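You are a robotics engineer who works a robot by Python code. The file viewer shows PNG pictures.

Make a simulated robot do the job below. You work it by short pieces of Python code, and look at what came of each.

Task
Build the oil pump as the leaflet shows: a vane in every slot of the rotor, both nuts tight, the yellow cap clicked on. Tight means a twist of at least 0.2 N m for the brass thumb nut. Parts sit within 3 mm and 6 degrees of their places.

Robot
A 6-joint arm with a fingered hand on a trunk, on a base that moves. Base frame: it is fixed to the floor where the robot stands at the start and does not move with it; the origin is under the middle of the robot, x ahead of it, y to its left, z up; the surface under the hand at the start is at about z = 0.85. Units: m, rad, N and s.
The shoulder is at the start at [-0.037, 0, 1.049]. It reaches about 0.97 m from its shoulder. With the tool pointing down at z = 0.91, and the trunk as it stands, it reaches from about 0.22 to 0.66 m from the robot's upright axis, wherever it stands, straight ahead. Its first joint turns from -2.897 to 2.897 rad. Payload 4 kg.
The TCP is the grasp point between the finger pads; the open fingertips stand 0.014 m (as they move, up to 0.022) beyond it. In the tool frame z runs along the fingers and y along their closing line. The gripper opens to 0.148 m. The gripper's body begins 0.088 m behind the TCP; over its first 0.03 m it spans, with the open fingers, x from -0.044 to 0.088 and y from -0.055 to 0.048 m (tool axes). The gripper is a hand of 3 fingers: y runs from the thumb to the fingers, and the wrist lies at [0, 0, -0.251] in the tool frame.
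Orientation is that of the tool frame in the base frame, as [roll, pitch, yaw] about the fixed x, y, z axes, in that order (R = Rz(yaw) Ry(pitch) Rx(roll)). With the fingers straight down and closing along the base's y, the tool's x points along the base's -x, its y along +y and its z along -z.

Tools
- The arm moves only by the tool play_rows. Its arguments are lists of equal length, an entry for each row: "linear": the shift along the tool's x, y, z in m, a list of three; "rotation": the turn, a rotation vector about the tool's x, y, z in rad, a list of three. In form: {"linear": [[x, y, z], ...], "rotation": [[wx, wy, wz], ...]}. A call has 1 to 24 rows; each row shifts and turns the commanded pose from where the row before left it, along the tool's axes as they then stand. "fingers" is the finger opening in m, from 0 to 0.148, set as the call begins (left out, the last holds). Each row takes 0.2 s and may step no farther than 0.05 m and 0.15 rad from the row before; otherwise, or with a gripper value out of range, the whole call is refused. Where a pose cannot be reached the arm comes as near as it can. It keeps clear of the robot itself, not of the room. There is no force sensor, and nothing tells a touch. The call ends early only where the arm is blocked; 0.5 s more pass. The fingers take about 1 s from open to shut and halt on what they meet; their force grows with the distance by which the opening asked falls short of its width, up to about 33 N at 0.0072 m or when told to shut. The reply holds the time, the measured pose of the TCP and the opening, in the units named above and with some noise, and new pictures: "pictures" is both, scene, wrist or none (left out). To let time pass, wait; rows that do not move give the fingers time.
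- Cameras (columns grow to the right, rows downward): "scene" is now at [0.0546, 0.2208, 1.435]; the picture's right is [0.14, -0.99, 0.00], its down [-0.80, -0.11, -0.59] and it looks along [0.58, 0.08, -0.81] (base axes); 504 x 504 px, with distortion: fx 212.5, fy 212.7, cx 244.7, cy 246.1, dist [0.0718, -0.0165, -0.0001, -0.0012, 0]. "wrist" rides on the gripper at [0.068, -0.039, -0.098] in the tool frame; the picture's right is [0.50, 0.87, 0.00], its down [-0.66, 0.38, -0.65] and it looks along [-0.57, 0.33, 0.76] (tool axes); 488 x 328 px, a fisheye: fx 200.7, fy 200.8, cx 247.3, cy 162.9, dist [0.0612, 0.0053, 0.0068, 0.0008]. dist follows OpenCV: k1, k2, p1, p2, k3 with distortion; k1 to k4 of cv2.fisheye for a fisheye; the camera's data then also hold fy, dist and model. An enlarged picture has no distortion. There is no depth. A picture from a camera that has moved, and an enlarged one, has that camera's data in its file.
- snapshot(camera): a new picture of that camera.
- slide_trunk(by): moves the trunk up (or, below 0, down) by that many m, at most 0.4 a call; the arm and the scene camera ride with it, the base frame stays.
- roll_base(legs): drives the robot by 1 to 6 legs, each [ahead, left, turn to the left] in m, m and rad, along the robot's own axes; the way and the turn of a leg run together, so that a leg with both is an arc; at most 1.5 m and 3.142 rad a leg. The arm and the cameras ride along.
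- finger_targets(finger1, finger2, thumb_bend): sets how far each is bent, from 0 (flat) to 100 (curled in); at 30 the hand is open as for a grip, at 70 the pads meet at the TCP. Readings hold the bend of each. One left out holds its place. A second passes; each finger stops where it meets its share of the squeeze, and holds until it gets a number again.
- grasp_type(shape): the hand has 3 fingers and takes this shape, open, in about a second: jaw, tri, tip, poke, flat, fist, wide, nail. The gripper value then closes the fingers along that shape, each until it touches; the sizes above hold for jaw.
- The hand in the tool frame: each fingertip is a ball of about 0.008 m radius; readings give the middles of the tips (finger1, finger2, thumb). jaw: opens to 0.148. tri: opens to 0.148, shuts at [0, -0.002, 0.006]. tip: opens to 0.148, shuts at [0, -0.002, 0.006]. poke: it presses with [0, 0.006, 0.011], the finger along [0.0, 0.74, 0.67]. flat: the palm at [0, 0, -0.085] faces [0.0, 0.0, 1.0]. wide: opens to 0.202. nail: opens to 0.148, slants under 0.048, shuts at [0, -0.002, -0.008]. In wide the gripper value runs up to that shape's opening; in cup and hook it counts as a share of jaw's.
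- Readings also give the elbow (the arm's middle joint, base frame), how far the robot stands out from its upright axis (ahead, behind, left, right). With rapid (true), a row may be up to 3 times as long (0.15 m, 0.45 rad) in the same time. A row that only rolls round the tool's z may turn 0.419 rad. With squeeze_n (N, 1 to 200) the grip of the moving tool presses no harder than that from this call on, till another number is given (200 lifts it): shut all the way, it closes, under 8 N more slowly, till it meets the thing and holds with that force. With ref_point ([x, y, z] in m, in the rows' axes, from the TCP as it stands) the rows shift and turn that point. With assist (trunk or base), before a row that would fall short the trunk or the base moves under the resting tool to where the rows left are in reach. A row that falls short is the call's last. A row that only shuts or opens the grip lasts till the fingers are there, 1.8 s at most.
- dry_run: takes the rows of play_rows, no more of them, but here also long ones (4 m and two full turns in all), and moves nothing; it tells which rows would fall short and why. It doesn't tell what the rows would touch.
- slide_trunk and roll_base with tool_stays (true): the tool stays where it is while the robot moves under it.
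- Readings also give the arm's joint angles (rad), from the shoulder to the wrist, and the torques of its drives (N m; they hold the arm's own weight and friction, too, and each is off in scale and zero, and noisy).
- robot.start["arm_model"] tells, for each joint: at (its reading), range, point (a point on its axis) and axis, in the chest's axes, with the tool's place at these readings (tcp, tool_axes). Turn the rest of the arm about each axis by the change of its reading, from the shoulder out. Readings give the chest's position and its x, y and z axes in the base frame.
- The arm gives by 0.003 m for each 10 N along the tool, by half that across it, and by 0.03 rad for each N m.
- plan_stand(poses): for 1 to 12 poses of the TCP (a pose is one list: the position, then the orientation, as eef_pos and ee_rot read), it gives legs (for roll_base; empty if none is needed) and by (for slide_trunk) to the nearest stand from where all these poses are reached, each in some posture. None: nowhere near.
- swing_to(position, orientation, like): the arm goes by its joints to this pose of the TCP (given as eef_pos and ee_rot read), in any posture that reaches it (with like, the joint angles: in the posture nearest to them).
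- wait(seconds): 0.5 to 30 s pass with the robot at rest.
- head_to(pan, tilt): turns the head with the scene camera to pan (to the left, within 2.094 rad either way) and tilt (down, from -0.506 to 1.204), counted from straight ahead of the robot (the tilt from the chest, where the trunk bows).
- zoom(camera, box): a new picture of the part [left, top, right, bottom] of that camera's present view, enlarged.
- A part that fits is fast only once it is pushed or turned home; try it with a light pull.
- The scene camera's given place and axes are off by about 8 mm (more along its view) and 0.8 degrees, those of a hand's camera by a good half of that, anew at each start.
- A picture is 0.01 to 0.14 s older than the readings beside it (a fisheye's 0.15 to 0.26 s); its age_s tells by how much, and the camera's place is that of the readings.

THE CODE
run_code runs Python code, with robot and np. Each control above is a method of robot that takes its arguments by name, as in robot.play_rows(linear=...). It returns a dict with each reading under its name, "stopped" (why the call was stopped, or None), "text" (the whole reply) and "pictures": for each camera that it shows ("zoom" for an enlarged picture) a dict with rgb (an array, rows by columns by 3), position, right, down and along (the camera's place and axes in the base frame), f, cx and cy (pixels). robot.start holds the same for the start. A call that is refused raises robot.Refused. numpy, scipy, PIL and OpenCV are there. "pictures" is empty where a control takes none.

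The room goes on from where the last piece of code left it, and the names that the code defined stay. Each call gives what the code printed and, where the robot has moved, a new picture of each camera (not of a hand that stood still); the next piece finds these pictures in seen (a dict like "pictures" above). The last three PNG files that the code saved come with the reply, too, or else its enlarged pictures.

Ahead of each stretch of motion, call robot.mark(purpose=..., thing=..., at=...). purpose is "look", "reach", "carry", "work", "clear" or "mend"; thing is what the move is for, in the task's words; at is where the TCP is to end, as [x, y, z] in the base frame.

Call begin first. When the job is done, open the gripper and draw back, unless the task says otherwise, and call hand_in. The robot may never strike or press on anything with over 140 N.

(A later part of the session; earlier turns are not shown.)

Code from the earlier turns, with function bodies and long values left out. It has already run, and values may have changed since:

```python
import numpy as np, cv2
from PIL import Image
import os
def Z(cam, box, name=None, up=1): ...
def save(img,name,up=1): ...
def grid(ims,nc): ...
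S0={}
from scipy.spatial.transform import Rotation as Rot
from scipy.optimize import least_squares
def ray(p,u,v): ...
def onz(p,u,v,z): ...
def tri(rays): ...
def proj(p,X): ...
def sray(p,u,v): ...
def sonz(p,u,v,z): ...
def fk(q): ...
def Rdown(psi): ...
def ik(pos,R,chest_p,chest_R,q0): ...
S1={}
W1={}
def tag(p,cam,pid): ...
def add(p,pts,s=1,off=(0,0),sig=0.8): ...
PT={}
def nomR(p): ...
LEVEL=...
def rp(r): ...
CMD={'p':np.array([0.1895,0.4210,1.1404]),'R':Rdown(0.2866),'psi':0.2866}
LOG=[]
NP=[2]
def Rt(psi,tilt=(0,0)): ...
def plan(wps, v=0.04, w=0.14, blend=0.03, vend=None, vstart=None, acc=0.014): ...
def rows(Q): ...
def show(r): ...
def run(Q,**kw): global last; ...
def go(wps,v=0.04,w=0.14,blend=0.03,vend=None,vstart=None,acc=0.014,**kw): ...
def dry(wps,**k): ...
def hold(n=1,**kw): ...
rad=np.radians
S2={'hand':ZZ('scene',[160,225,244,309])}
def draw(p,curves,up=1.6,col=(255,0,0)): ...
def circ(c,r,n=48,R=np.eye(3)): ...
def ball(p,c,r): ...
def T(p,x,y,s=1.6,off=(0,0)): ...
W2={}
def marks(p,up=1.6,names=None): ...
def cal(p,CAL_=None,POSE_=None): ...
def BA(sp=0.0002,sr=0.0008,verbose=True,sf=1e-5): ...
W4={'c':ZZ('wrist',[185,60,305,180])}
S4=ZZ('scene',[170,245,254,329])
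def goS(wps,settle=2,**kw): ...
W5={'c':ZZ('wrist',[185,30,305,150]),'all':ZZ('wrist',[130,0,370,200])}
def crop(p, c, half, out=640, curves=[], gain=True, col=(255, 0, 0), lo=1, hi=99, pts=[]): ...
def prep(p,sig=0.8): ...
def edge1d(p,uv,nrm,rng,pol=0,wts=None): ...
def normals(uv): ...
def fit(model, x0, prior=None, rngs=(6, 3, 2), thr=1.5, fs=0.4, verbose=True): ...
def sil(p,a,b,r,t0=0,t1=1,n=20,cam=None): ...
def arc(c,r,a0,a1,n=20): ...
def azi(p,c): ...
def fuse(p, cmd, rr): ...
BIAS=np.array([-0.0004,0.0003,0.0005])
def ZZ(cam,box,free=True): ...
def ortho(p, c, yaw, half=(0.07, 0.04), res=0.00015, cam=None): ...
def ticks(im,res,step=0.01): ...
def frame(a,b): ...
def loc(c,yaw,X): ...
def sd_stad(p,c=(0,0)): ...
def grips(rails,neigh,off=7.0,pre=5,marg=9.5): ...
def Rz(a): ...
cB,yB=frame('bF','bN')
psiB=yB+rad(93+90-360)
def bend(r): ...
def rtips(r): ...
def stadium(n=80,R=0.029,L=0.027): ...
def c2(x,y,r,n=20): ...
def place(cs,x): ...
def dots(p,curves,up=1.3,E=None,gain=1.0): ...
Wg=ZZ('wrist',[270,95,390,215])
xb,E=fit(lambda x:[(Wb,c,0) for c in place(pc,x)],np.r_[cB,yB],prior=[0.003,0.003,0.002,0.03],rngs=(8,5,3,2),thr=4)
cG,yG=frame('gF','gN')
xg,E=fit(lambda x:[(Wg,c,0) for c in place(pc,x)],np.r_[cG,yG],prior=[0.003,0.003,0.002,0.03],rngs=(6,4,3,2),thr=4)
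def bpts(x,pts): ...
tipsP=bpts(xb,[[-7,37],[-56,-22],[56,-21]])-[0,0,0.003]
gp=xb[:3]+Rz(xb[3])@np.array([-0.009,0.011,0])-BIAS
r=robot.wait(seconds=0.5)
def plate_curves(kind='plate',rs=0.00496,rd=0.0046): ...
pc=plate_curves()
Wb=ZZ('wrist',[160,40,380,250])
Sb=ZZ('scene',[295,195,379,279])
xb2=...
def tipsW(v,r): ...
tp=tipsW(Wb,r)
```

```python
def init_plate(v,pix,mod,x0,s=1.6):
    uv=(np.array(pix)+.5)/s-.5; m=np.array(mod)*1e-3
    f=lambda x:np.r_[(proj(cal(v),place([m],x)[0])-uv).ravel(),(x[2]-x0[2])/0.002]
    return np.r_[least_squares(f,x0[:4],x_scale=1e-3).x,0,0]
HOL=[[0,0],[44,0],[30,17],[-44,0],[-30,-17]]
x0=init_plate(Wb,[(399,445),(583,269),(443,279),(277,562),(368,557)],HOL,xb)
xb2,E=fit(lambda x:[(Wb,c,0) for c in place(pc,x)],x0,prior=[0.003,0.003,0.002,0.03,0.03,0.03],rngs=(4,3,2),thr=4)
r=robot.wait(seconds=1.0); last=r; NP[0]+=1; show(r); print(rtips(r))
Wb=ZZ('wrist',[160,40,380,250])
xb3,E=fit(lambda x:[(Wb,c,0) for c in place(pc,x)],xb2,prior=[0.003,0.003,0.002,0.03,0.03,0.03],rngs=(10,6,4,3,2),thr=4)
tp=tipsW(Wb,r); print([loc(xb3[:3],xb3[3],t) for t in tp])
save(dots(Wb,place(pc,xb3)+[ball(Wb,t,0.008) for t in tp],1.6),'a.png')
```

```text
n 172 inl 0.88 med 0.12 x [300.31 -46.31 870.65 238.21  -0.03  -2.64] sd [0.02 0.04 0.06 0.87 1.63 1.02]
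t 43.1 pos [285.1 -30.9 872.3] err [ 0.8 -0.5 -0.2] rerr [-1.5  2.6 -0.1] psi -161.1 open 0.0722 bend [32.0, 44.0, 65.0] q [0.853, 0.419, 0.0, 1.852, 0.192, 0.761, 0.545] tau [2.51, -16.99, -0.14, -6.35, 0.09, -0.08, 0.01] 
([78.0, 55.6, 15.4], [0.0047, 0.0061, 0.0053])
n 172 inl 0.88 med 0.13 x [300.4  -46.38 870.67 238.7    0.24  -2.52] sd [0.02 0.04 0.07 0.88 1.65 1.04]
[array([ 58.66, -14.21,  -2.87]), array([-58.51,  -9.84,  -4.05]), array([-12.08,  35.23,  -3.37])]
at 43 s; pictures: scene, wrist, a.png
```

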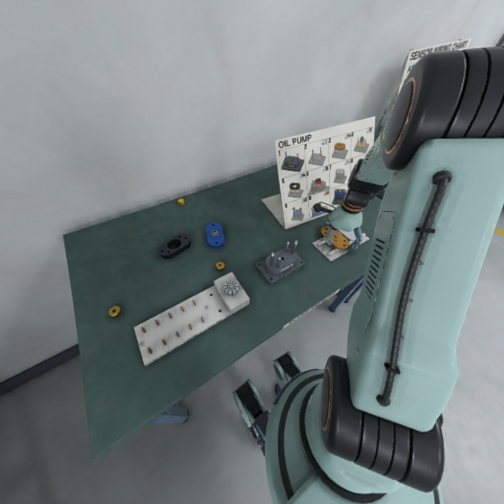

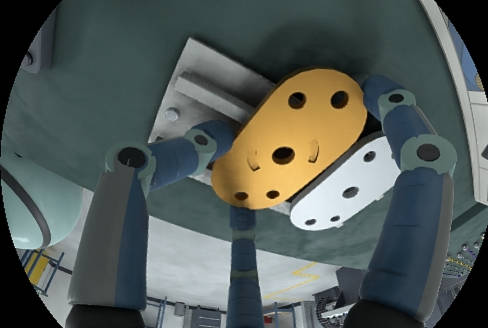

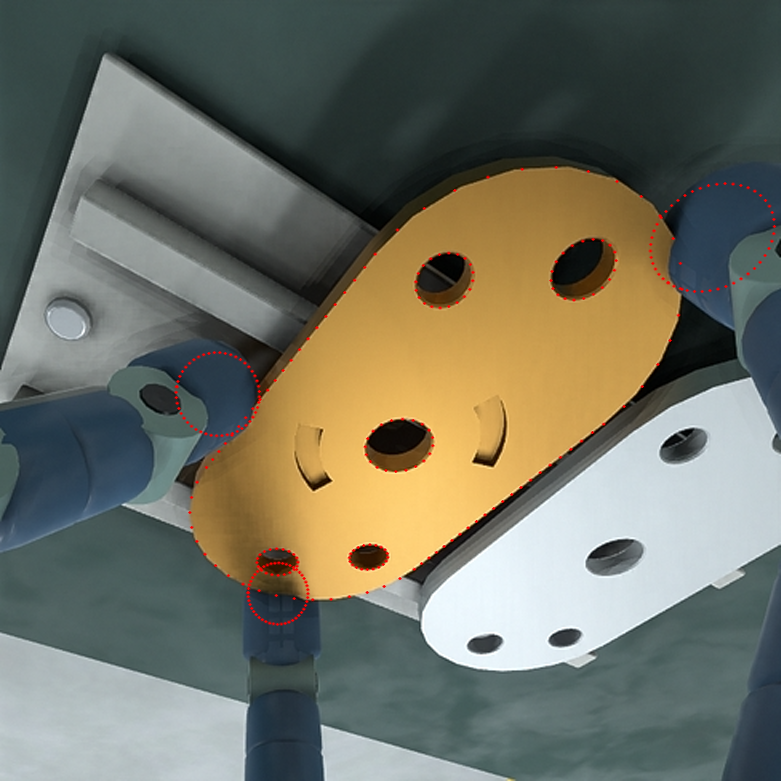

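```python
def T4(p,R): T=np.eye(4);T[:3,:3]=R;T[:3,3]=p;return T
def xT(x): return T4(x[:3],Rot.from_rotvec([x[4],x[5],0]).as_matrix()@Rz(x[3]))
def Tx(T):
    z=T[:3,2]; ax=np.cross([0,0,1.],z); rv=ax/(np.linalg.norm(ax)+1e-12)*np.arcsin(np.linalg.norm(ax))
    R=Rot.from_rotvec(-rv).as_matrix()@T[:3,:3]
    return np.r_[T[:3,3],np.arctan2(R[1,0],R[0,0]),rv[:2]]
def hT(v): return T4(v['tp'],v['tR'])
def refit(v,cs,G,rngs=(8,5,3,2),thr=4):
    x,E=fit(lambda x:[(v,c,0) for c in place(cs,x)],Tx(hT(v)@G),prior=[0.003,0.003,0.002,0.03,0.03,0.03],rngs=rngs,thr=thr)
    G2=np.linalg.inv(hT(v))@xT(x); d=np.linalg.inv(G)@G2
    print('moved in hand mm',(d[:3,3]*1e3).round(2),'mrad',(Rot.from_matrix(d[:3,:3]).as_rotvec()*1e3).round(1))
    return x,G2,np.linalg.norm(d[:3,3])
def hand_for(G,c,yaw,near):
    # upright hand pose that puts the held part's origin at c with this yaw (mod pi)
    x=Tx(T4(np.zeros(3),Rdown(0))@G); psi=yaw-x[3]; psi+=np.pi*np.round((near-psi)/np.pi)
    return np.array(c)-Rdown(psi)@G[:3,3],psi
Gp=np.linalg.inv(hT(Wb))@xT(xb3)
cP,yP=frame('sL','sR'); cP=np.r_[(cP[:2]+PT['C'][:2])/2,PT['C'][2]]; print(cP,np.degrees(yP))
p0=CMD['p'].copy()
tp_,psiP=hand_for(Gp,cP+[0,0,0.070],yP,rad(-70)); print(tp_,np.degrees(psiP))
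robot.mark(purpose='carry',thing='bronze plate',at=(tp_-[0,0,0.064]).tolist())
r=goS([(p0+[0,0,0.02],psiB)],v=0.012,vstart=0.004,settle=1); print(rtips(r))
Wb=ZZ('wrist',[160,40,380,250]); x_,Gp,dm=refit(Wb,pc,Gp)
if dm<0.002:
    tp_,psiP=hand_for(Gp,cP+[0,0,0.070],yP,rad(-70)); tp_=tp_-BIAS
    r=goS([(np.r_[p0[:2],0.985],psiB+0.3),(np.r_[tp_[:2],0.985],psiP),(tp_,psiP)],v=0.035,w=0.13,blend=[0.06,0.02]); print(rtips(r))
    Wb=ZZ('wrist',[160,40,380,250]); x_,Gp,dm=refit(Wb,pc,Gp)
Sb=ZZ('scene',[240,200,324,284])
save(grid([dots(Wb,place(pc,x_)+[PT[n][None] for n in ('sL','sR','b1','b2','b3','b4')],1.6),marks(Sb,1.55)],2),'a.png')
```

```text
[0.2457 0.1784 0.8903] 106.84356161969166
[0.2301 0.1617 0.9623] -67.99080200212143
t 43.8 pos [284.1 -29.9 893.1] err [-0.2  0.5  0.6] rerr [ 0.2  1.1 -0.1] psi -161.1 open 0.0722 bend [32.0, 44.0, 65.0] q [0.859, 0.384, 0.0, 1.84, 0.185, 0.81, 0.55] tau [2.66, -16.66, -0.18, -6.97, 0.05, 0.05, 0.05] 
([78.0, 55.6, 15.1], [0.0047, 0.0061, 0.005])
n 172 inl 0.85 med 0.14 x [300.25 -46.62 890.45 244.41  23.88  -0.77] sd [0.02 0.04 0.07 0.9  1.6  1.04]
moved in hand mm [ 0.2  -0.37 -0.28] mrad [22.9 -3.1  5.3]
t 47.3 pos [228.7 160.5 962.3] err [-1.4 -0.7  0.3] rerr [ 0.2 -0.6  2.4] psi -68.3 open 0.0722 bend [32.0, 44.0, 65.0] q [0.492, -0.033, 0.0, 2.173, 0.113, 0.843, -0.653] tau [1.39, -11.13, -0.32, -6.81, 0.22, 0.08, -0.03] 
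([78.0, 55.6, 15.1], [0.0047, 0.0061, 0.005])
n 170 inl 0.65 med 0.28 x [ 245.8   178.74  960.04 1868.8     0.01   29.01] sd [0.04 0.02 0.08 1.12 1.24 1.83]
moved in hand mm [ 0.32 -0.49 -0.43] mrad [ 5.2 -1.6  2.7]
at 47 s; pictures: scene, wrist, a.png
```

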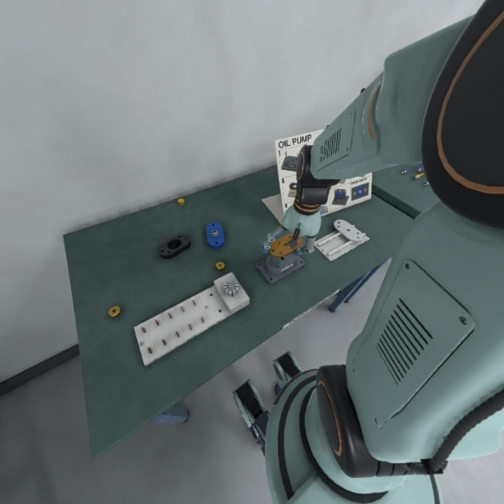

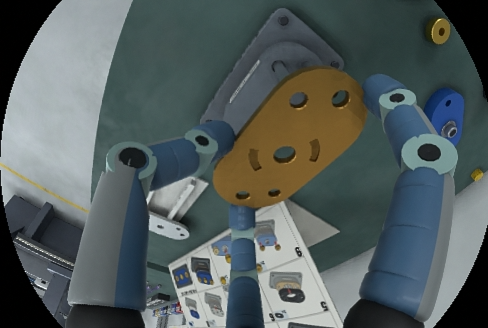

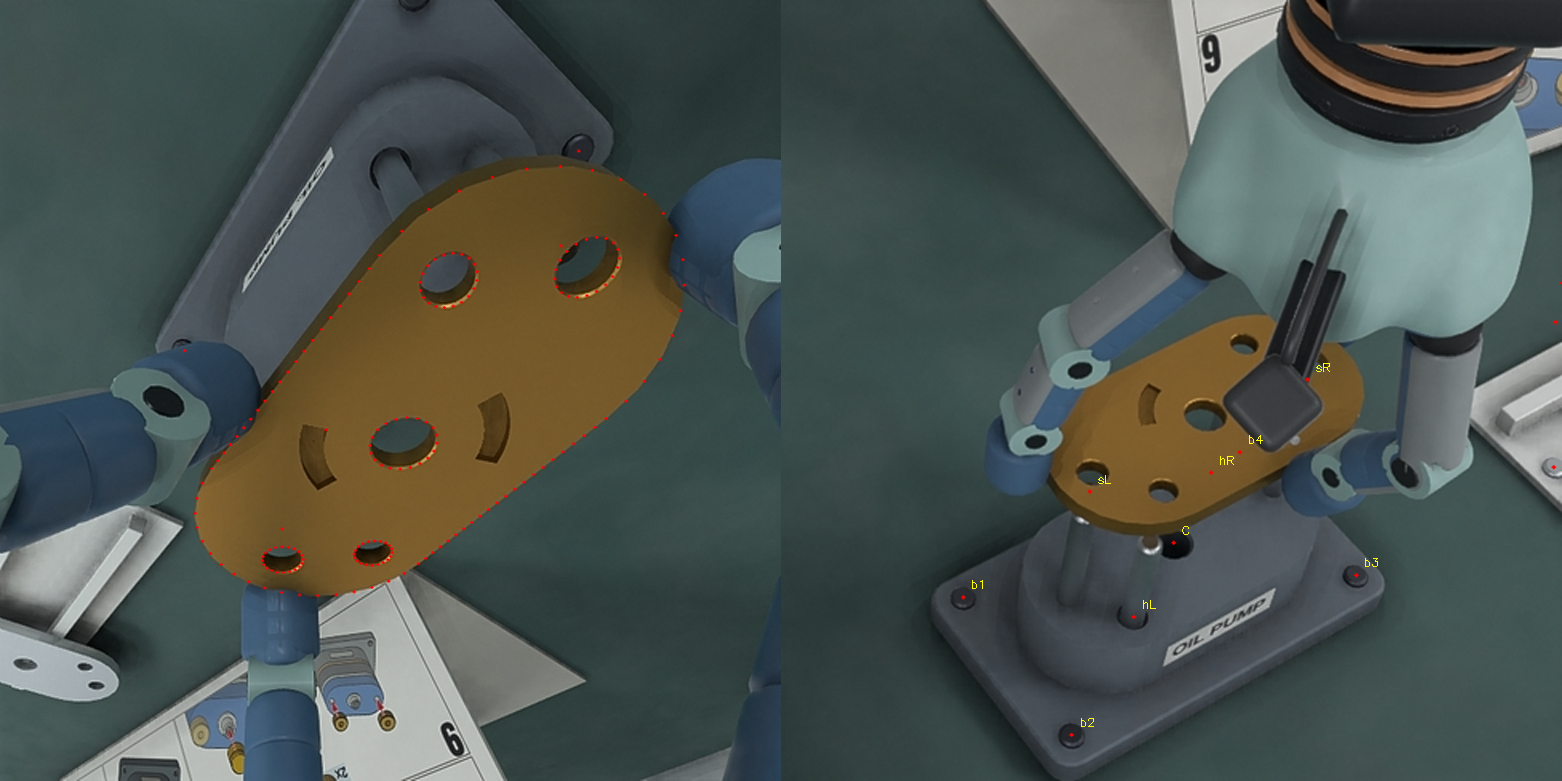

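```python
add(W5['c'],dict(lBL=(327,396),lTL=(324,421),lTR=(77,522),lBR=(91,494)),1.6,(0,0),1.0)
add(S1['base'],dict(lTL=(399,474),lBL=(395,495),lTR=(510,416),lBR=(505,438)),1.6)
add(S0['base'],dict(lTL=(338,476),lBL=(336,490),lTR=(511,450),lBR=(506,463)),1.6)
add(Wb,dict(lBL=(331,148),lTL=(333,166),lTR=(243,292),lBR=(244,275),hL=(391,169),b1=(579,148)),1.6,(0,0),1.2)
LEVEL+= [['lTL','lTR'],['lBL','lBR']]
SD=BA(sp=0.0004,sr=0.001)
cP,yP=frame('sL','sR'); cP=np.r_[(cP[:2]+PT['C'][:2])/2,PT['C'][2]]; print(cP*1e3,np.degrees(yP))
for n in ['C','hL','hR','sL','sR','b1','b2','b3','b4','lTL','lTR','lBL','lBR']: print(n,loc(cP,yP,PT[n]),end='; ')
print()
xw,E=fit(lambda x:[(Wb,c,0) for c in place(pc,x)],x_,prior=[0.003,0.003,0.002,0.03,0.03,0.03],rngs=(6,4,3,2),thr=4)
xs,E=fit(lambda x:[(Sb,c,0) for c in place(pc,x)],xw,prior=[0.003,0.003,0.0001,0.03,0.001,0.001],rngs=(4,3,2),thr=4)
print('wrist off',loc(cP,yP,xw[:3]),np.degrees(xw[3]-yP),'scene off',loc(cP,yP,xs[:3]),np.degrees(xs[3]-yP))
```

```text
rms 0.571 cost 70.1 worst [('W29', 'lTL', [1.0, -3.5]), ('W1', 'dN', [1.0, -2.5]), ('W5', 'sc1', [-0.8, 1.8]), ('S1', 'lBR', [-0.3, -1.7]), ('W6', 'dN', [0.7, 1.7])]
s [  3.18  11.51 -11.25   2.09  -3.49   0.62] [1.79 1.8  1.53 1.07 1.06 0.74]
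w [ 1.72  1.57  6.32  1.51 -0.52 12.77] [1.31 1.34 1.23 0.33 0.3  0.28] F [-0. -0.] [0. 0.]
W15 [ 0.14  0.12  0.18  0.65 -0.24  0.18]
W16 [-0.11 -0.29 -0.1  -0.38  0.22 -0.04]
W18 [ 0.42  0.15  0.15  0.16  0.16 -0.16]
W20 [ 0.04 -0.4  -0.17 -0.54 -0.03 -0.07]
W29 [ 0.02 -0.01  0.11  0.07 -0.13 -0.06]
W5 [-0.51  0.43 -0.43 -0.1  -0.27 -0.32]
W6 [ 1.04 -0.1  -0.43  0.01  0.02  0.49]
W9 [-0.34  0.07  0.43  0.08  0.38  0.01]
[245.7046 178.4354 890.3414] 106.8589186555343
C [0.01 0.19 0.  ]; hL [29.96 17.17 -0.03]; hR [-29.9  -16.78  -0.01]; sL [43.93 -0.19 58.96]; sR [-43.94  -0.19  58.96]; b1 [ 62.25 -32.32 -26.84]; b2 [ 62.26  31.57 -26.84]; b3 [-61.97  31.93 -26.83]; b4 [-61.75 -32.57 -26.83]; lTL [22.56 28.22 -9.2 ]; lTR [-23.41  28.74  -9.21]; lBL [ 22.64  28.62 -21.13]; lBR [-23.57  29.   -21.15]; 
n 170 inl 0.68 med 0.28 x [ 245.67  178.9   960.02 1869.05    0.55   29.4 ] sd [0.04 0.02 0.08 1.12 1.23 1.82]
n 158 inl 0.73 med 0.28 x [ 245.3   179.38  959.98 1869.39    1.19   30.16] sd [0.08 0.06 0.1  1.14 0.85 0.88]
wrist off [ 0.45 -0.1  69.68] 0.22972574181148564 scene off [ 1.02  0.12 69.63] 0.2491435809145653
at 47 s; pictures: none, as the robot has not moved
```

```python
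def lower(zs,xy=None,psi=None,v=0.008,tol=0.0022,**kw):
    xy=CMD['p'][:2].copy() if xy is None else xy; psi=CMD['psi'] if psi is None else psi
    for z in zs:
        r=goS([(np.r_[xy,z],psi,CMD['tilt'])],v=v,vend=min(v,0.005),vstart=min(v,0.005),settle=0,**kw)
        if r['eef_pos'][2]-z>tol: print('resist'); return False
    return True
xy=CMD['p'][:2]-0.0007*np.array([np.cos(yP),np.sin(yP)]); ps=CMD['psi']-0.003
r=goS([(np.r_[xy,0.959],ps),(np.r_[xy,0.928],ps)],v=0.007,vstart=0.003,vend=0.005,blend=0.002,settle=1)
Wb=ZZ('wrist',[160,40,380,250]); x_,Gp,dm=refit(Wb,pc,Gp)
if dm<0.0015 and r['eef_pos'][2]<0.930:
    lower([0.9005],v=0.01); hold(1)
    Wb=ZZ('wrist',[160,40,380,250]); x_,Gp,dm=refit(Wb,pc,Gp)
Sb=ZZ('scene',[240,210,324,294])
save(grid([dots(Wb,place(pc,x_),1.4),marks(Sb,1.35)],2),'a.png')
```

```text
t 48.6 pos [229.7 160.1 927.6] err [-0.6 -0.4 -0.4] rerr [-0.2  0.6  5.4] psi -68.5 open 0.0722 bend [32.0, 44.0, 65.0] q [0.485, 0.03, 0.0, 2.211, 0.124, 0.744, -0.663] tau [0.95, -11.13, -0.34, -6.37, 0.22, -0.01, -0.01] 
n 141 inl 0.75 med 0.14 x [ 246.56  178.26  925.48 1867.65    0.81   29.32] sd [0.04 0.02 0.07 1.05 1.14 1.72]
moved in hand mm [0.03 0.04 0.06] mrad [ 0.1 -0.6  0.3]
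t 49.7 pos [231.2 161.8 900.8] err [0.9 1.3 0.3] rerr [2.1 0.2 3.4] psi -68.5 open 0.0723 bend [32.0, 44.0, 65.0] q [0.476, 0.086, 0.0, 2.239, 0.134, 0.658, -0.67] tau [1.33, -12.21, -0.19, -5.76, 0.1, 0.2, -0.02] 
t 50.4 pos [229.4 160.3 901.4] err [-0.9 -0.2  0.9] rerr [-0.9 -3.1 -0.6] psi -68.5 open 0.0761 bend [32.0, 44.0, 64.0] q [0.476, 0.086, 0.0, 2.239, 0.131, 0.658, -0.661] tau [0.26, -11.75, -0.29, -4.36, 0.08, 0.57, -0.11] 
n 144 inl 0.8 med 0.18 x [ 244.73  178.85  897.21 1866.07   20.    -19.3 ] sd [0.05 0.02 0.08 1.09 1.42 2.12]
moved in hand mm [ 1.06  1.36 -1.22] mrad [-51.3  -5.7   2. ]
at 50 s; pictures: scene, wrist, a.png
```

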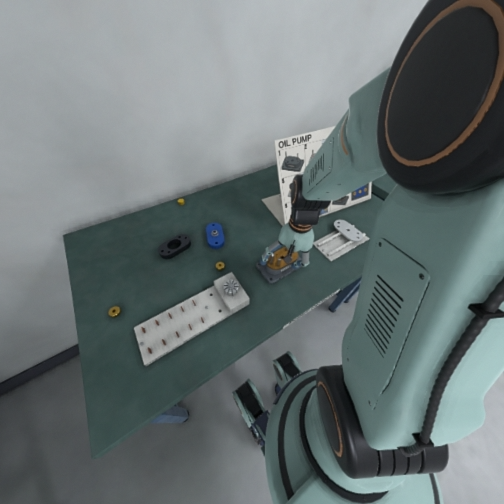

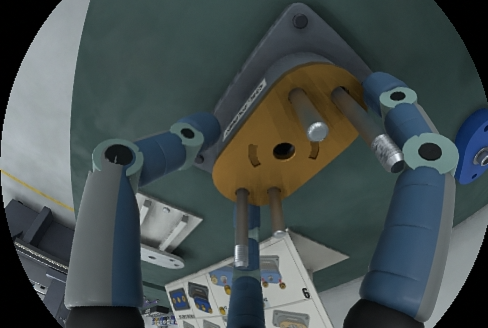

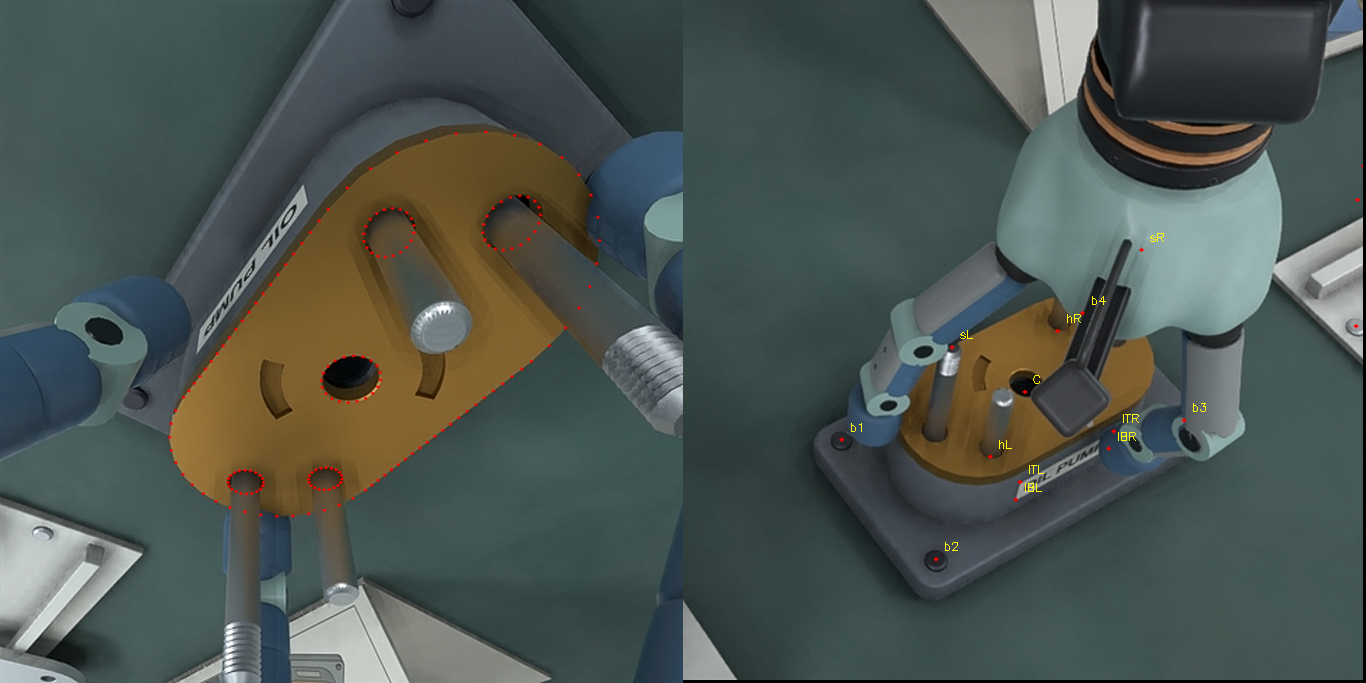

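```python
p0=CMD['p'].copy()
robot.mark(purpose='clear',thing='bronze plate',at=[p0[0],p0[1],0.975])
r=hold(1,fingers=0.148); print(rtips(r))
r=goS([(np.r_[p0[:2],0.978],CMD['psi'])],settle=1,vstart=0.008,vend=0.015)
Wl=ZZ('wrist',[240,225,340,325]); Wp=ZZ('wrist',[180,20,340,180])
Sl=ZZ('scene',[296,160,346,210]); Sl2=ZZ('scene',[335,120,385,170])
save(grid([cv2.resize(Wl['rgb'],None,fx=1.5,fy=1.5,interpolation=cv2.INTER_CUBIC),marks(Wp,1.5)],2),'a.png')
```

```text
t 52.1 pos [229.8 161.6 901.4] err [-0.5  1.1  0.9] rerr [-1.6 -1.3 -2.6] psi -68.5 open 0.1473 bend [30.0, 30.0, 30.0] q [0.475, 0.084, 0.0, 2.236, 0.131, 0.663, -0.658] tau [2.74, -9.74, -0.18, -4.26, -0.57, 0.16, -0.11] 
([81.4, 82.3, 82.5], [0.0057, 0.0058, 0.0059])
t 53.5 pos [229.3 160.7 978.7] err [-1.   0.2  0.7] rerr [ 1.  -2.4  1.4] psi -68.5 open 0.1471 bend [30.0, 30.0, 30.0] q [0.494, -0.058, 0.0, 2.149, 0.108, 0.892, -0.648] tau [0.92, -9.15, -0.3, -6.5, 0.06, 0.11, 0.01]
at 54 s; pictures: scene, wrist, a.png
```

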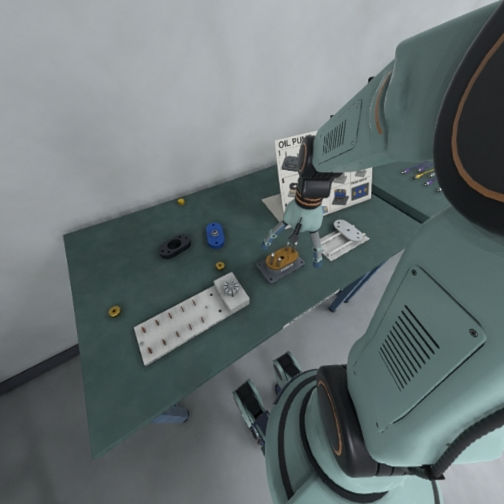

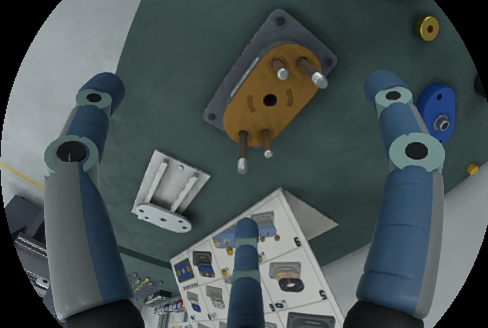

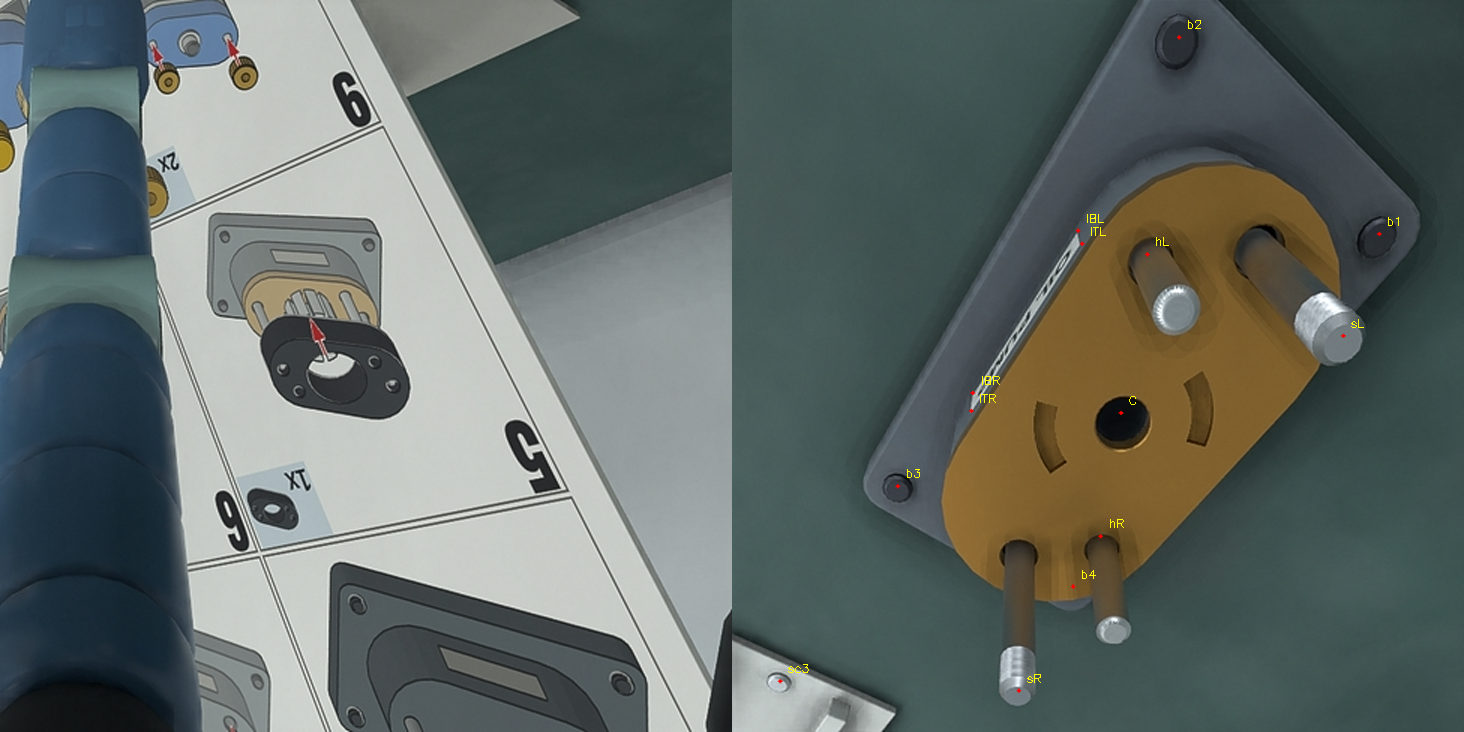

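```python
fs=sorted(os.listdir('pics')); print(fs[:22])
A=np.array(Image.open('pics/'+[f for f in fs if f.startswith('013')][0]).convert('RGB'))[::-1,::-1]
B=np.array(Image.open('pics/'+[f for f in fs if f.startswith('006')][0]).convert('RGB'))
C_=np.array(Image.open('pics/'+[f for f in fs if f.startswith('007')][0]).convert('RGB'))
f_=lambda im,b,s:cv2.resize(np.ascontiguousarray(im[b[1]:b[3],b[0]:b[2]]),None,fx=s,fy=s,interpolation=cv2.INTER_CUBIC)
save(grid([f_(A,[200,20,460,220],3),f_(B,[235,160,435,325],4),f_(C_,[270,130,490,290],3.6)],2),'a.png')
```

```text
['000_scene.json', '000_scene.png', '000_wrist.json', '000_wrist.png', '001_scene.json', '001_scene.png', '001_wrist.json', '001_wrist.png', '002_zoom.json', '002_zoom.png', '003_zoom.json', '003_zoom.png', '004_zoom.json', '004_zoom.png', '005_zoom.json', '005_zoom.png', '006_zoom.json', '006_zoom.png', '007_zoom.json', '007_zoom.png', '008_zoom.json', '008_zoom.png']
Traceback (most recent call last):
  File "code42", line 3, in <module>
    A=np.array(Image.open('pics/'+[f for f in fs if f.startswith('013')][0]).convert('RGB'))[::-1,::-1]
               ~~~~~~~~~~^^^^^^^^^^^^^^^^^^^^^^^^^^^^^^^^^^^^^^^^^^^^^^^^^^^
PIL.UnidentifiedImageError: cannot identify image file 'pics/013_zoom.json'
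at 54 s; pictures: none, as the robot has not moved
```

```python
ld=lambda n:np.array(Image.open('pics/%03d_zoom.png'%n).convert('RGB'))
A=ld(13)[::-1,::-1];B=ld(6);C_=ld(7)
f_=lambda im,b,s:cv2.resize(np.ascontiguousarray(im[b[1]:b[3],b[0]:b[2]]),None,fx=s,fy=s,interpolation=cv2.INTER_CUBIC)
save(grid([f_(A,[200,20,460,220],3),f_(B,[235,160,435,325],4),f_(C_,[270,130,490,290],3.6)],2),'a.png')
```

```text
at 54 s; pictures: a.png
```

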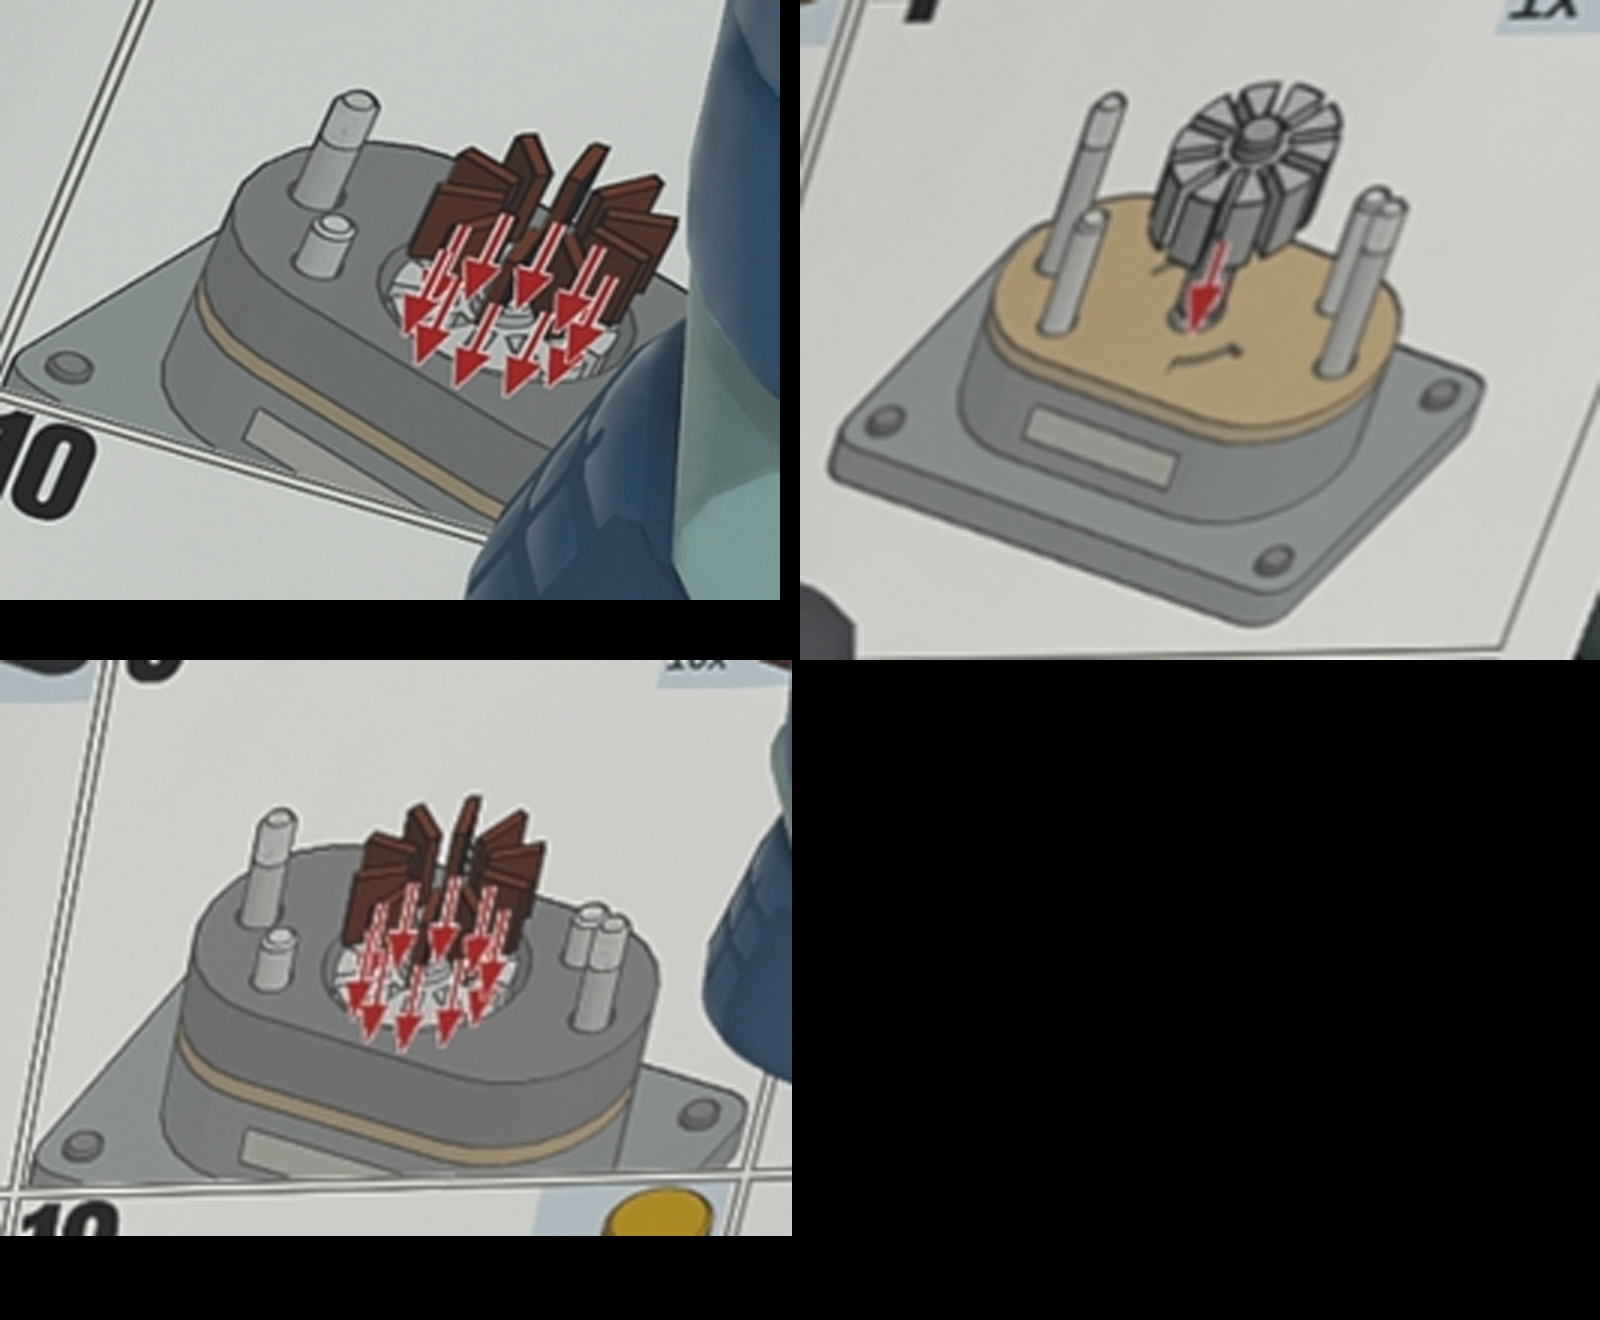

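```python
def rotor_curves(R=0.02,w=0.0018,ri=0.0075,n=5,arcs=True):
    cs=[]
    for k in range(10):
        a=k*np.pi/5; M=np.array([[np.cos(a),np.sin(a)],[-np.sin(a),np.cos(a)]])
        s=np.linspace(ri+0.002,R-0.0015,n)
        cs+= [np.stack([s,w+0*s],1)@M,np.stack([s[::-1],-w+0*s],1)@M]
        if arcs: t=np.linspace(a+rad(9),a+rad(27),4); cs.append(R*np.stack([np.cos(t),np.sin(t)],1))
    return cs
c=PT['rot']-[0,0,0.0045]
save(grid([ticks(ortho(v,c,yP,half=(0.026,0.026),res=0.0001),0.0001,0.005) for v in (W2['rotor'],W1['rotor'],S1['rotor'])],3),'a.png')
```

```text
at 54 s; pictures: a.png
```

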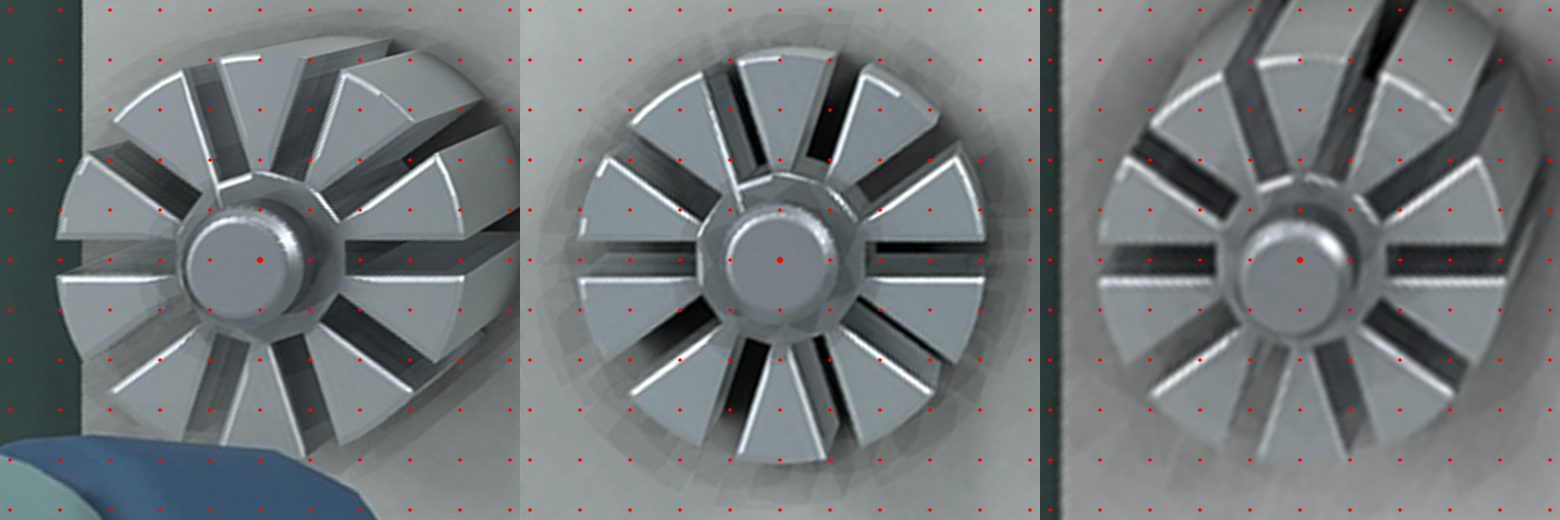

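```python
fuse(W4['c'],*LOG[2]); S4['pid']='S1'; S4['position']=S1['base']['position']; S4['R0']=nomR(S1['base'])
v=W4['c']
x,e=tri([T(v,201,567),T(S4,1228,410,off=(806,0))]); print('thumb distal',(v['tR'].T@(x-v['tp'])*1e3).round(1),np.round(np.array(e)*1e3,1))
def side(v,s,px,fd,hw):
    # point on the disc face plane of a finger pointing along tool direction fd (deg)
    o,d=T(s,*px,off=(806,0)); o=v['tR'].T@(o-v['tp']); d=v['tR'].T@d
    u=np.array([np.cos(rad(fd)),np.sin(rad(fd)),0]); n=np.array([-u[1],u[0],0])
    t=(hw-o@n)/(d@n); X=o+t*d; return np.round([X@u*1e3,X[2]*1e3],1)
print('thumb mid r9',side(v,S4,(1297,394),-90,0.011),'distal',side(v,S4,(1228,410),-90,0.011),'f1 mid',side(v,S4,(1043,427),30,-0.011))
v=W2['dow']; s2=tag(S2['hand'],'s','S1'); s2['position']=S1['base']['position']; s2['R0']=nomR(S1['base'])
print('thumb mid r28',side(v,s2,(1416,440),-90,0.011),'distal',side(v,s2,(1354,476),-90,0.011),'f1 mid',side(v,s2,(1030,492),30,-0.011),'f1 dist',side(v,s2,(1097,533),30,-0.011))
```

```text
thumb distal [  8.2 -20.5 -14.1] [0.3 0.3]
thumb mid r9 [ 44.2 -44. ] distal [ 22.3 -20.9] f1 mid [ 42.8 -45.8]
thumb mid r28 [ 56.7 -46.3] distal [ 38.9 -20.4] f1 mid [ 55.3 -46.7] f1 dist [ 44.5 -16.3]
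at 54 s; pictures: none, as the robot has not moved
```

```python
POSTS=np.array([[44,0,949.3],[-44,0,949.3],[30,17,932.5],[-30,-17,932.5]])
def fing_pts(c,ang,rt,zb):
    h=np.linspace(0,52,27); sl=np.interp(rt,[9,28,80],[0.86,0.55,0.0]); r=rt+np.where(h<25.5,0.51*h,13+sl*(h-25.5))
    rad_=np.interp(h,[0,6,18,22,29,33,52],[8.5,10,10,11.5,11.5,10,11])
    return np.c_[c[0]+r*np.cos(rad(ang)),c[1]+r*np.sin(rad(ang)),zb+h],rad_
def clear(c,ang,rt,zb):
    P,R=fing_pts(c,ang,rt,zb); dxy=np.maximum(np.linalg.norm(P[:,None,:2]-POSTS[None,:,:2],axis=2)-4,0); dz=np.maximum(P[:,2:]-POSTS[:,2],0)
    return (np.hypot(dxy,dz)-R[:,None]).min()
def rcontact(c,ang,R=26.6):
    d=np.array([np.cos(rad(ang)),np.sin(rad(ang))]); b=c@d; return -b+np.sqrt(b*b-c@c+R*R)
for zb in (913,918):
  for e in (0,4,6,8,10):
    best=[]
    for a in np.arange(90,125,1.0):
        for da in np.arange(-20,21,5):
            c=e*np.array([np.cos(rad(a+180+da)),np.sin(rad(a+180+da))])
            rs=[rcontact(c,a+120*k) for k in range(3)]
            best.append((round(min(clear(c,a+120*k,rs[k]+o,zb) for k in range(3) for o in (0,4)),1),a,da,c.round(1),np.round(rs,1)))
    best.sort(key=lambda b:-b[0]); print(zb,e,best[0])
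```

```text
913 0 (np.float64(-4.9), np.float64(105.0), np.int64(-20), array([-0., -0.]), array([26.6, 26.6, 26.6]))
913 4 (np.float64(-1.4), np.float64(105.0), np.int64(15), array([ 2. , -3.5]), array([30.4, 25.3, 23.6]))
913 6 (np.float64(0.3), np.float64(106.0), np.int64(0), array([ 1.7, -5.8]), array([32.6, 23.1, 23.1]))
913 8 (np.float64(1.9), np.float64(106.0), np.int64(0), array([ 2.2, -7.7]), array([34.6, 21.7, 21.7]))
913 10 (np.float64(3.5), np.float64(105.0), np.int64(10), array([ 4.2, -9.1]), array([36.4, 21.5, 19. ]))
918 0 (np.float64(-4.8), np.float64(105.0), np.int64(-20), array([-0., -0.]), array([26.6, 26.6, 26.6]))
918 4 (np.float64(-1.0), np.float64(105.0), np.int64(10), array([ 1.7, -3.6]), array([30.5, 25. , 23.9]))
918 6 (np.float64(0.6), np.float64(105.0), np.int64(5), array([ 2.1, -5.6]), array([32.6, 23.5, 22.7]))
918 8 (np.float64(2.4), np.float64(105.0), np.int64(5), array([ 2.7, -7.5]), array([34.6, 22.2, 21.2]))
918 10 (np.float64(4.1), np.float64(105.0), np.int64(5), array([ 3.4, -9.4]), array([36.5, 20.8, 19.6]))
at 54 s; pictures: none, as the robot has not moved
```

```python
aR=105; cR_=11.5*np.array([np.cos(rad(aR+185)),np.sin(rad(aR+185))]); rsR=[rcontact(cR_,aR+120*k) for k in range(3)]
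print(cR_,rsR,[min(clear(cR_,aR+120*k,rsR[k]+o,912) for o in (0,4,6)) for k in range(3)])
psiR=yP+rad(aR+90-360)
gp=PT['rot']+Rz(yP)@np.r_[cR_*1e-3,0]-BIAS
robot.mark(purpose='reach',thing='rotor',at=[gp[0],gp[1],0.910])
r=goS([(np.r_[gp[:2],0.978],psiR),(np.r_[gp[:2],0.945],psiR)],fingers=0.072,blend=0.03,settle=2)
print(rtips(r))
Wr=ZZ('wrist',[170,70,290,190]); Sr=ZZ('scene',[190,245,274,329])
f=lambda x:[(v,c,0) for v in (W2['rotor'],W1['rotor'],S1['rotor']) for c in place(rotor_curves(x[4],x[5]),x[:4])]
xr0,E=fit(f,np.r_[PT['rot']-[0,0,0.0045],yP,0.0204,0.00185],rngs=(3,2,2),thr=4)
rc=rotor_curves(xr0[4],xr0[5])
xr,E=fit(lambda x:[(Wr,c,0) for c in place(rc,x)],xr0[:4],prior=[0.002,0.002,0.001,0.02],rngs=(7,5,3,2),thr=4)
print(rtips(r))
save(grid([dots(Wr,place(rc,xr),1.6),dots(Sr,place(rc,xr),1.55)],2),'a.png')
```

```text
[  3.9332 -10.8065] [np.float64(38.037349100208424), np.float64(19.612950062426467), np.float64(18.279942175433014)] [np.float64(24.506358520551757), np.float64(4.339650886132128), np.float64(5.310492467475829)]
t 56.0 pos [190.4 365.7 945.8] err [-0.8  1.5  0.8] rerr [ 1.3 -5.8  0.2] psi -58.1 open 0.0714 bend [51.0, 51.0, 51.0] q [-0.145, -0.052, 0.0, 2.234, -0.038, 0.777, -0.101] tau [0.15, -9.58, -0.22, -5.81, 0.13, 0.07, 0.0] 
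([43.3, 44.3, 43.0], [0.0067, 0.0058, 0.0057])
n 397 inl 0.89 med 0.21 x [ 181.4   357.7   909.64 1863.75   20.43    1.77] sd [0.02 0.01 0.05 0.58 0.02 0.01]
n 124 inl 0.77 med 0.32 x [ 181.4   357.49  909.93 1864.58] sd [0.06 0.05 0.13 0.77]
([43.3, 44.3, 43.0], [0.0067, 0.0058, 0.0057])
at 56 s; pictures: scene, wrist, a.png
```

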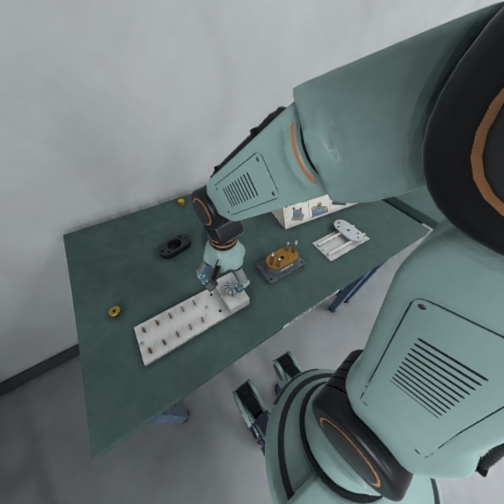

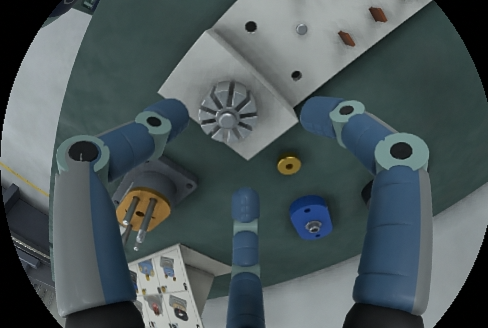

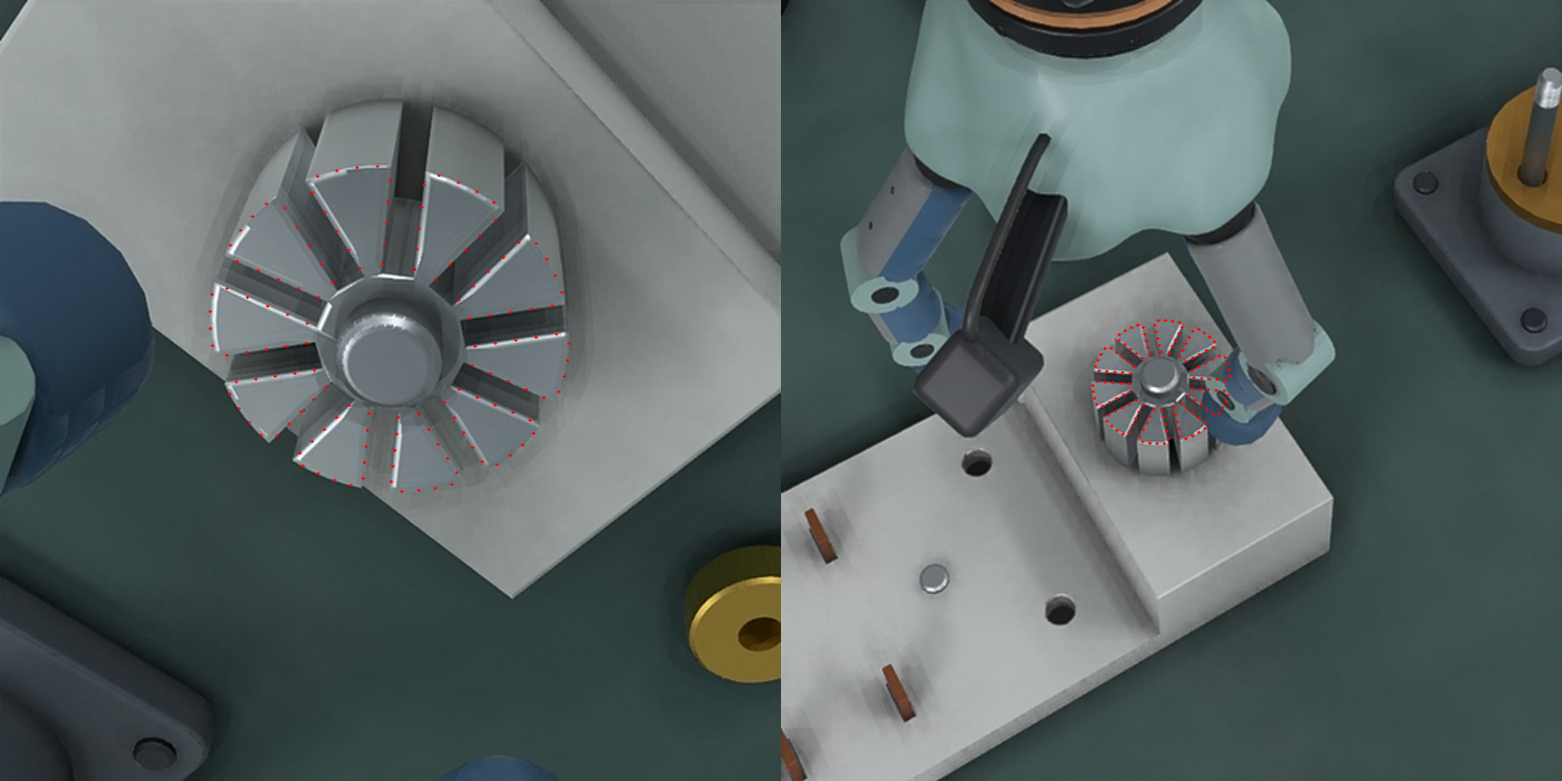

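```python
gp=xr[:3]+Rz(yP)@np.r_[cR_*1e-3,0]-BIAS
r=goS([(np.r_[gp[:2],0.9085],psiR)],v=0.015,vend=0.004,settle=0)
r=robot.finger_targets(finger1=bend(15.5),finger2=bend(17),thumb_bend=bend(37.5)); last=r; show(r); print(rtips(r))
r=robot.wait(seconds=1.0); last=r; NP[0]+=1; show(r); print(rtips(r))
Wr=ZZ('wrist',[160,90,300,230]); Sr=ZZ('scene',[190,245,274,329])
xr2,E=fit(lambda x:[(Wr,c,0) for c in place(rc,x)],np.r_[xr,0,0],prior=[0.002,0.002,0.001,0.02,0.02,0.02],rngs=(8,5,3,2),thr=4)
save(grid([dots(Wr,place(rc,xr2),1.6),dots(Sr,place(rc,xr2),1.55)],2),'a.png')
```

```text
t 56.9 pos [190.4 365.5 908.5] err [-0.6  1.4  0. ] rerr [ 0.3 -0.5  2.2] psi -58.1 open 0.0715 bend [51.0, 51.0, 51.0] q [-0.141, 0.023, 0.0, 2.274, -0.042, 0.665, -0.099] tau [0.23, -11.0, -0.25, -4.99, 0.12, -0.01, -0.03] 
t 58.2 pos [189.9 365.2 908.8] err [-1.1  1.1  0.3] rerr [ 1.4 -2.2  2.2] psi -58.1 open 0.0385 bend [61.0, 61.0, 54.0] q [-0.14, 0.023, 0.0, 2.276, -0.042, 0.665, -0.099] tau [-0.13, -10.99, -0.23, -6.77, 0.13, -0.42, 0.03] 
([24.0, 24.6, 37.6], [0.0072, 0.0067, 0.006])
t 59.2 pos [190.6 365.6 908.5] err [-0.4  1.5  0. ] rerr [ 1.4 -2.2  2.2] psi -58.1 open 0.035 bend [65.0, 65.0, 53.0] q [-0.141, 0.023, 0.0, 2.274, -0.042, 0.663, -0.099] tau [-0.16, -10.39, -0.33, -5.24, 0.1, 0.03, 0.03] 
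([17.5, 18.0, 39.4], [0.0057, 0.0067, 0.006])
n 137 inl 0.78 med 0.13 x [ 181.34  357.94  910.27 1881.8     6.32   -6.37] sd [0.04 0.03 0.07 0.81 1.63 1.65]
at 59 s; pictures: scene, wrist, a.png
```

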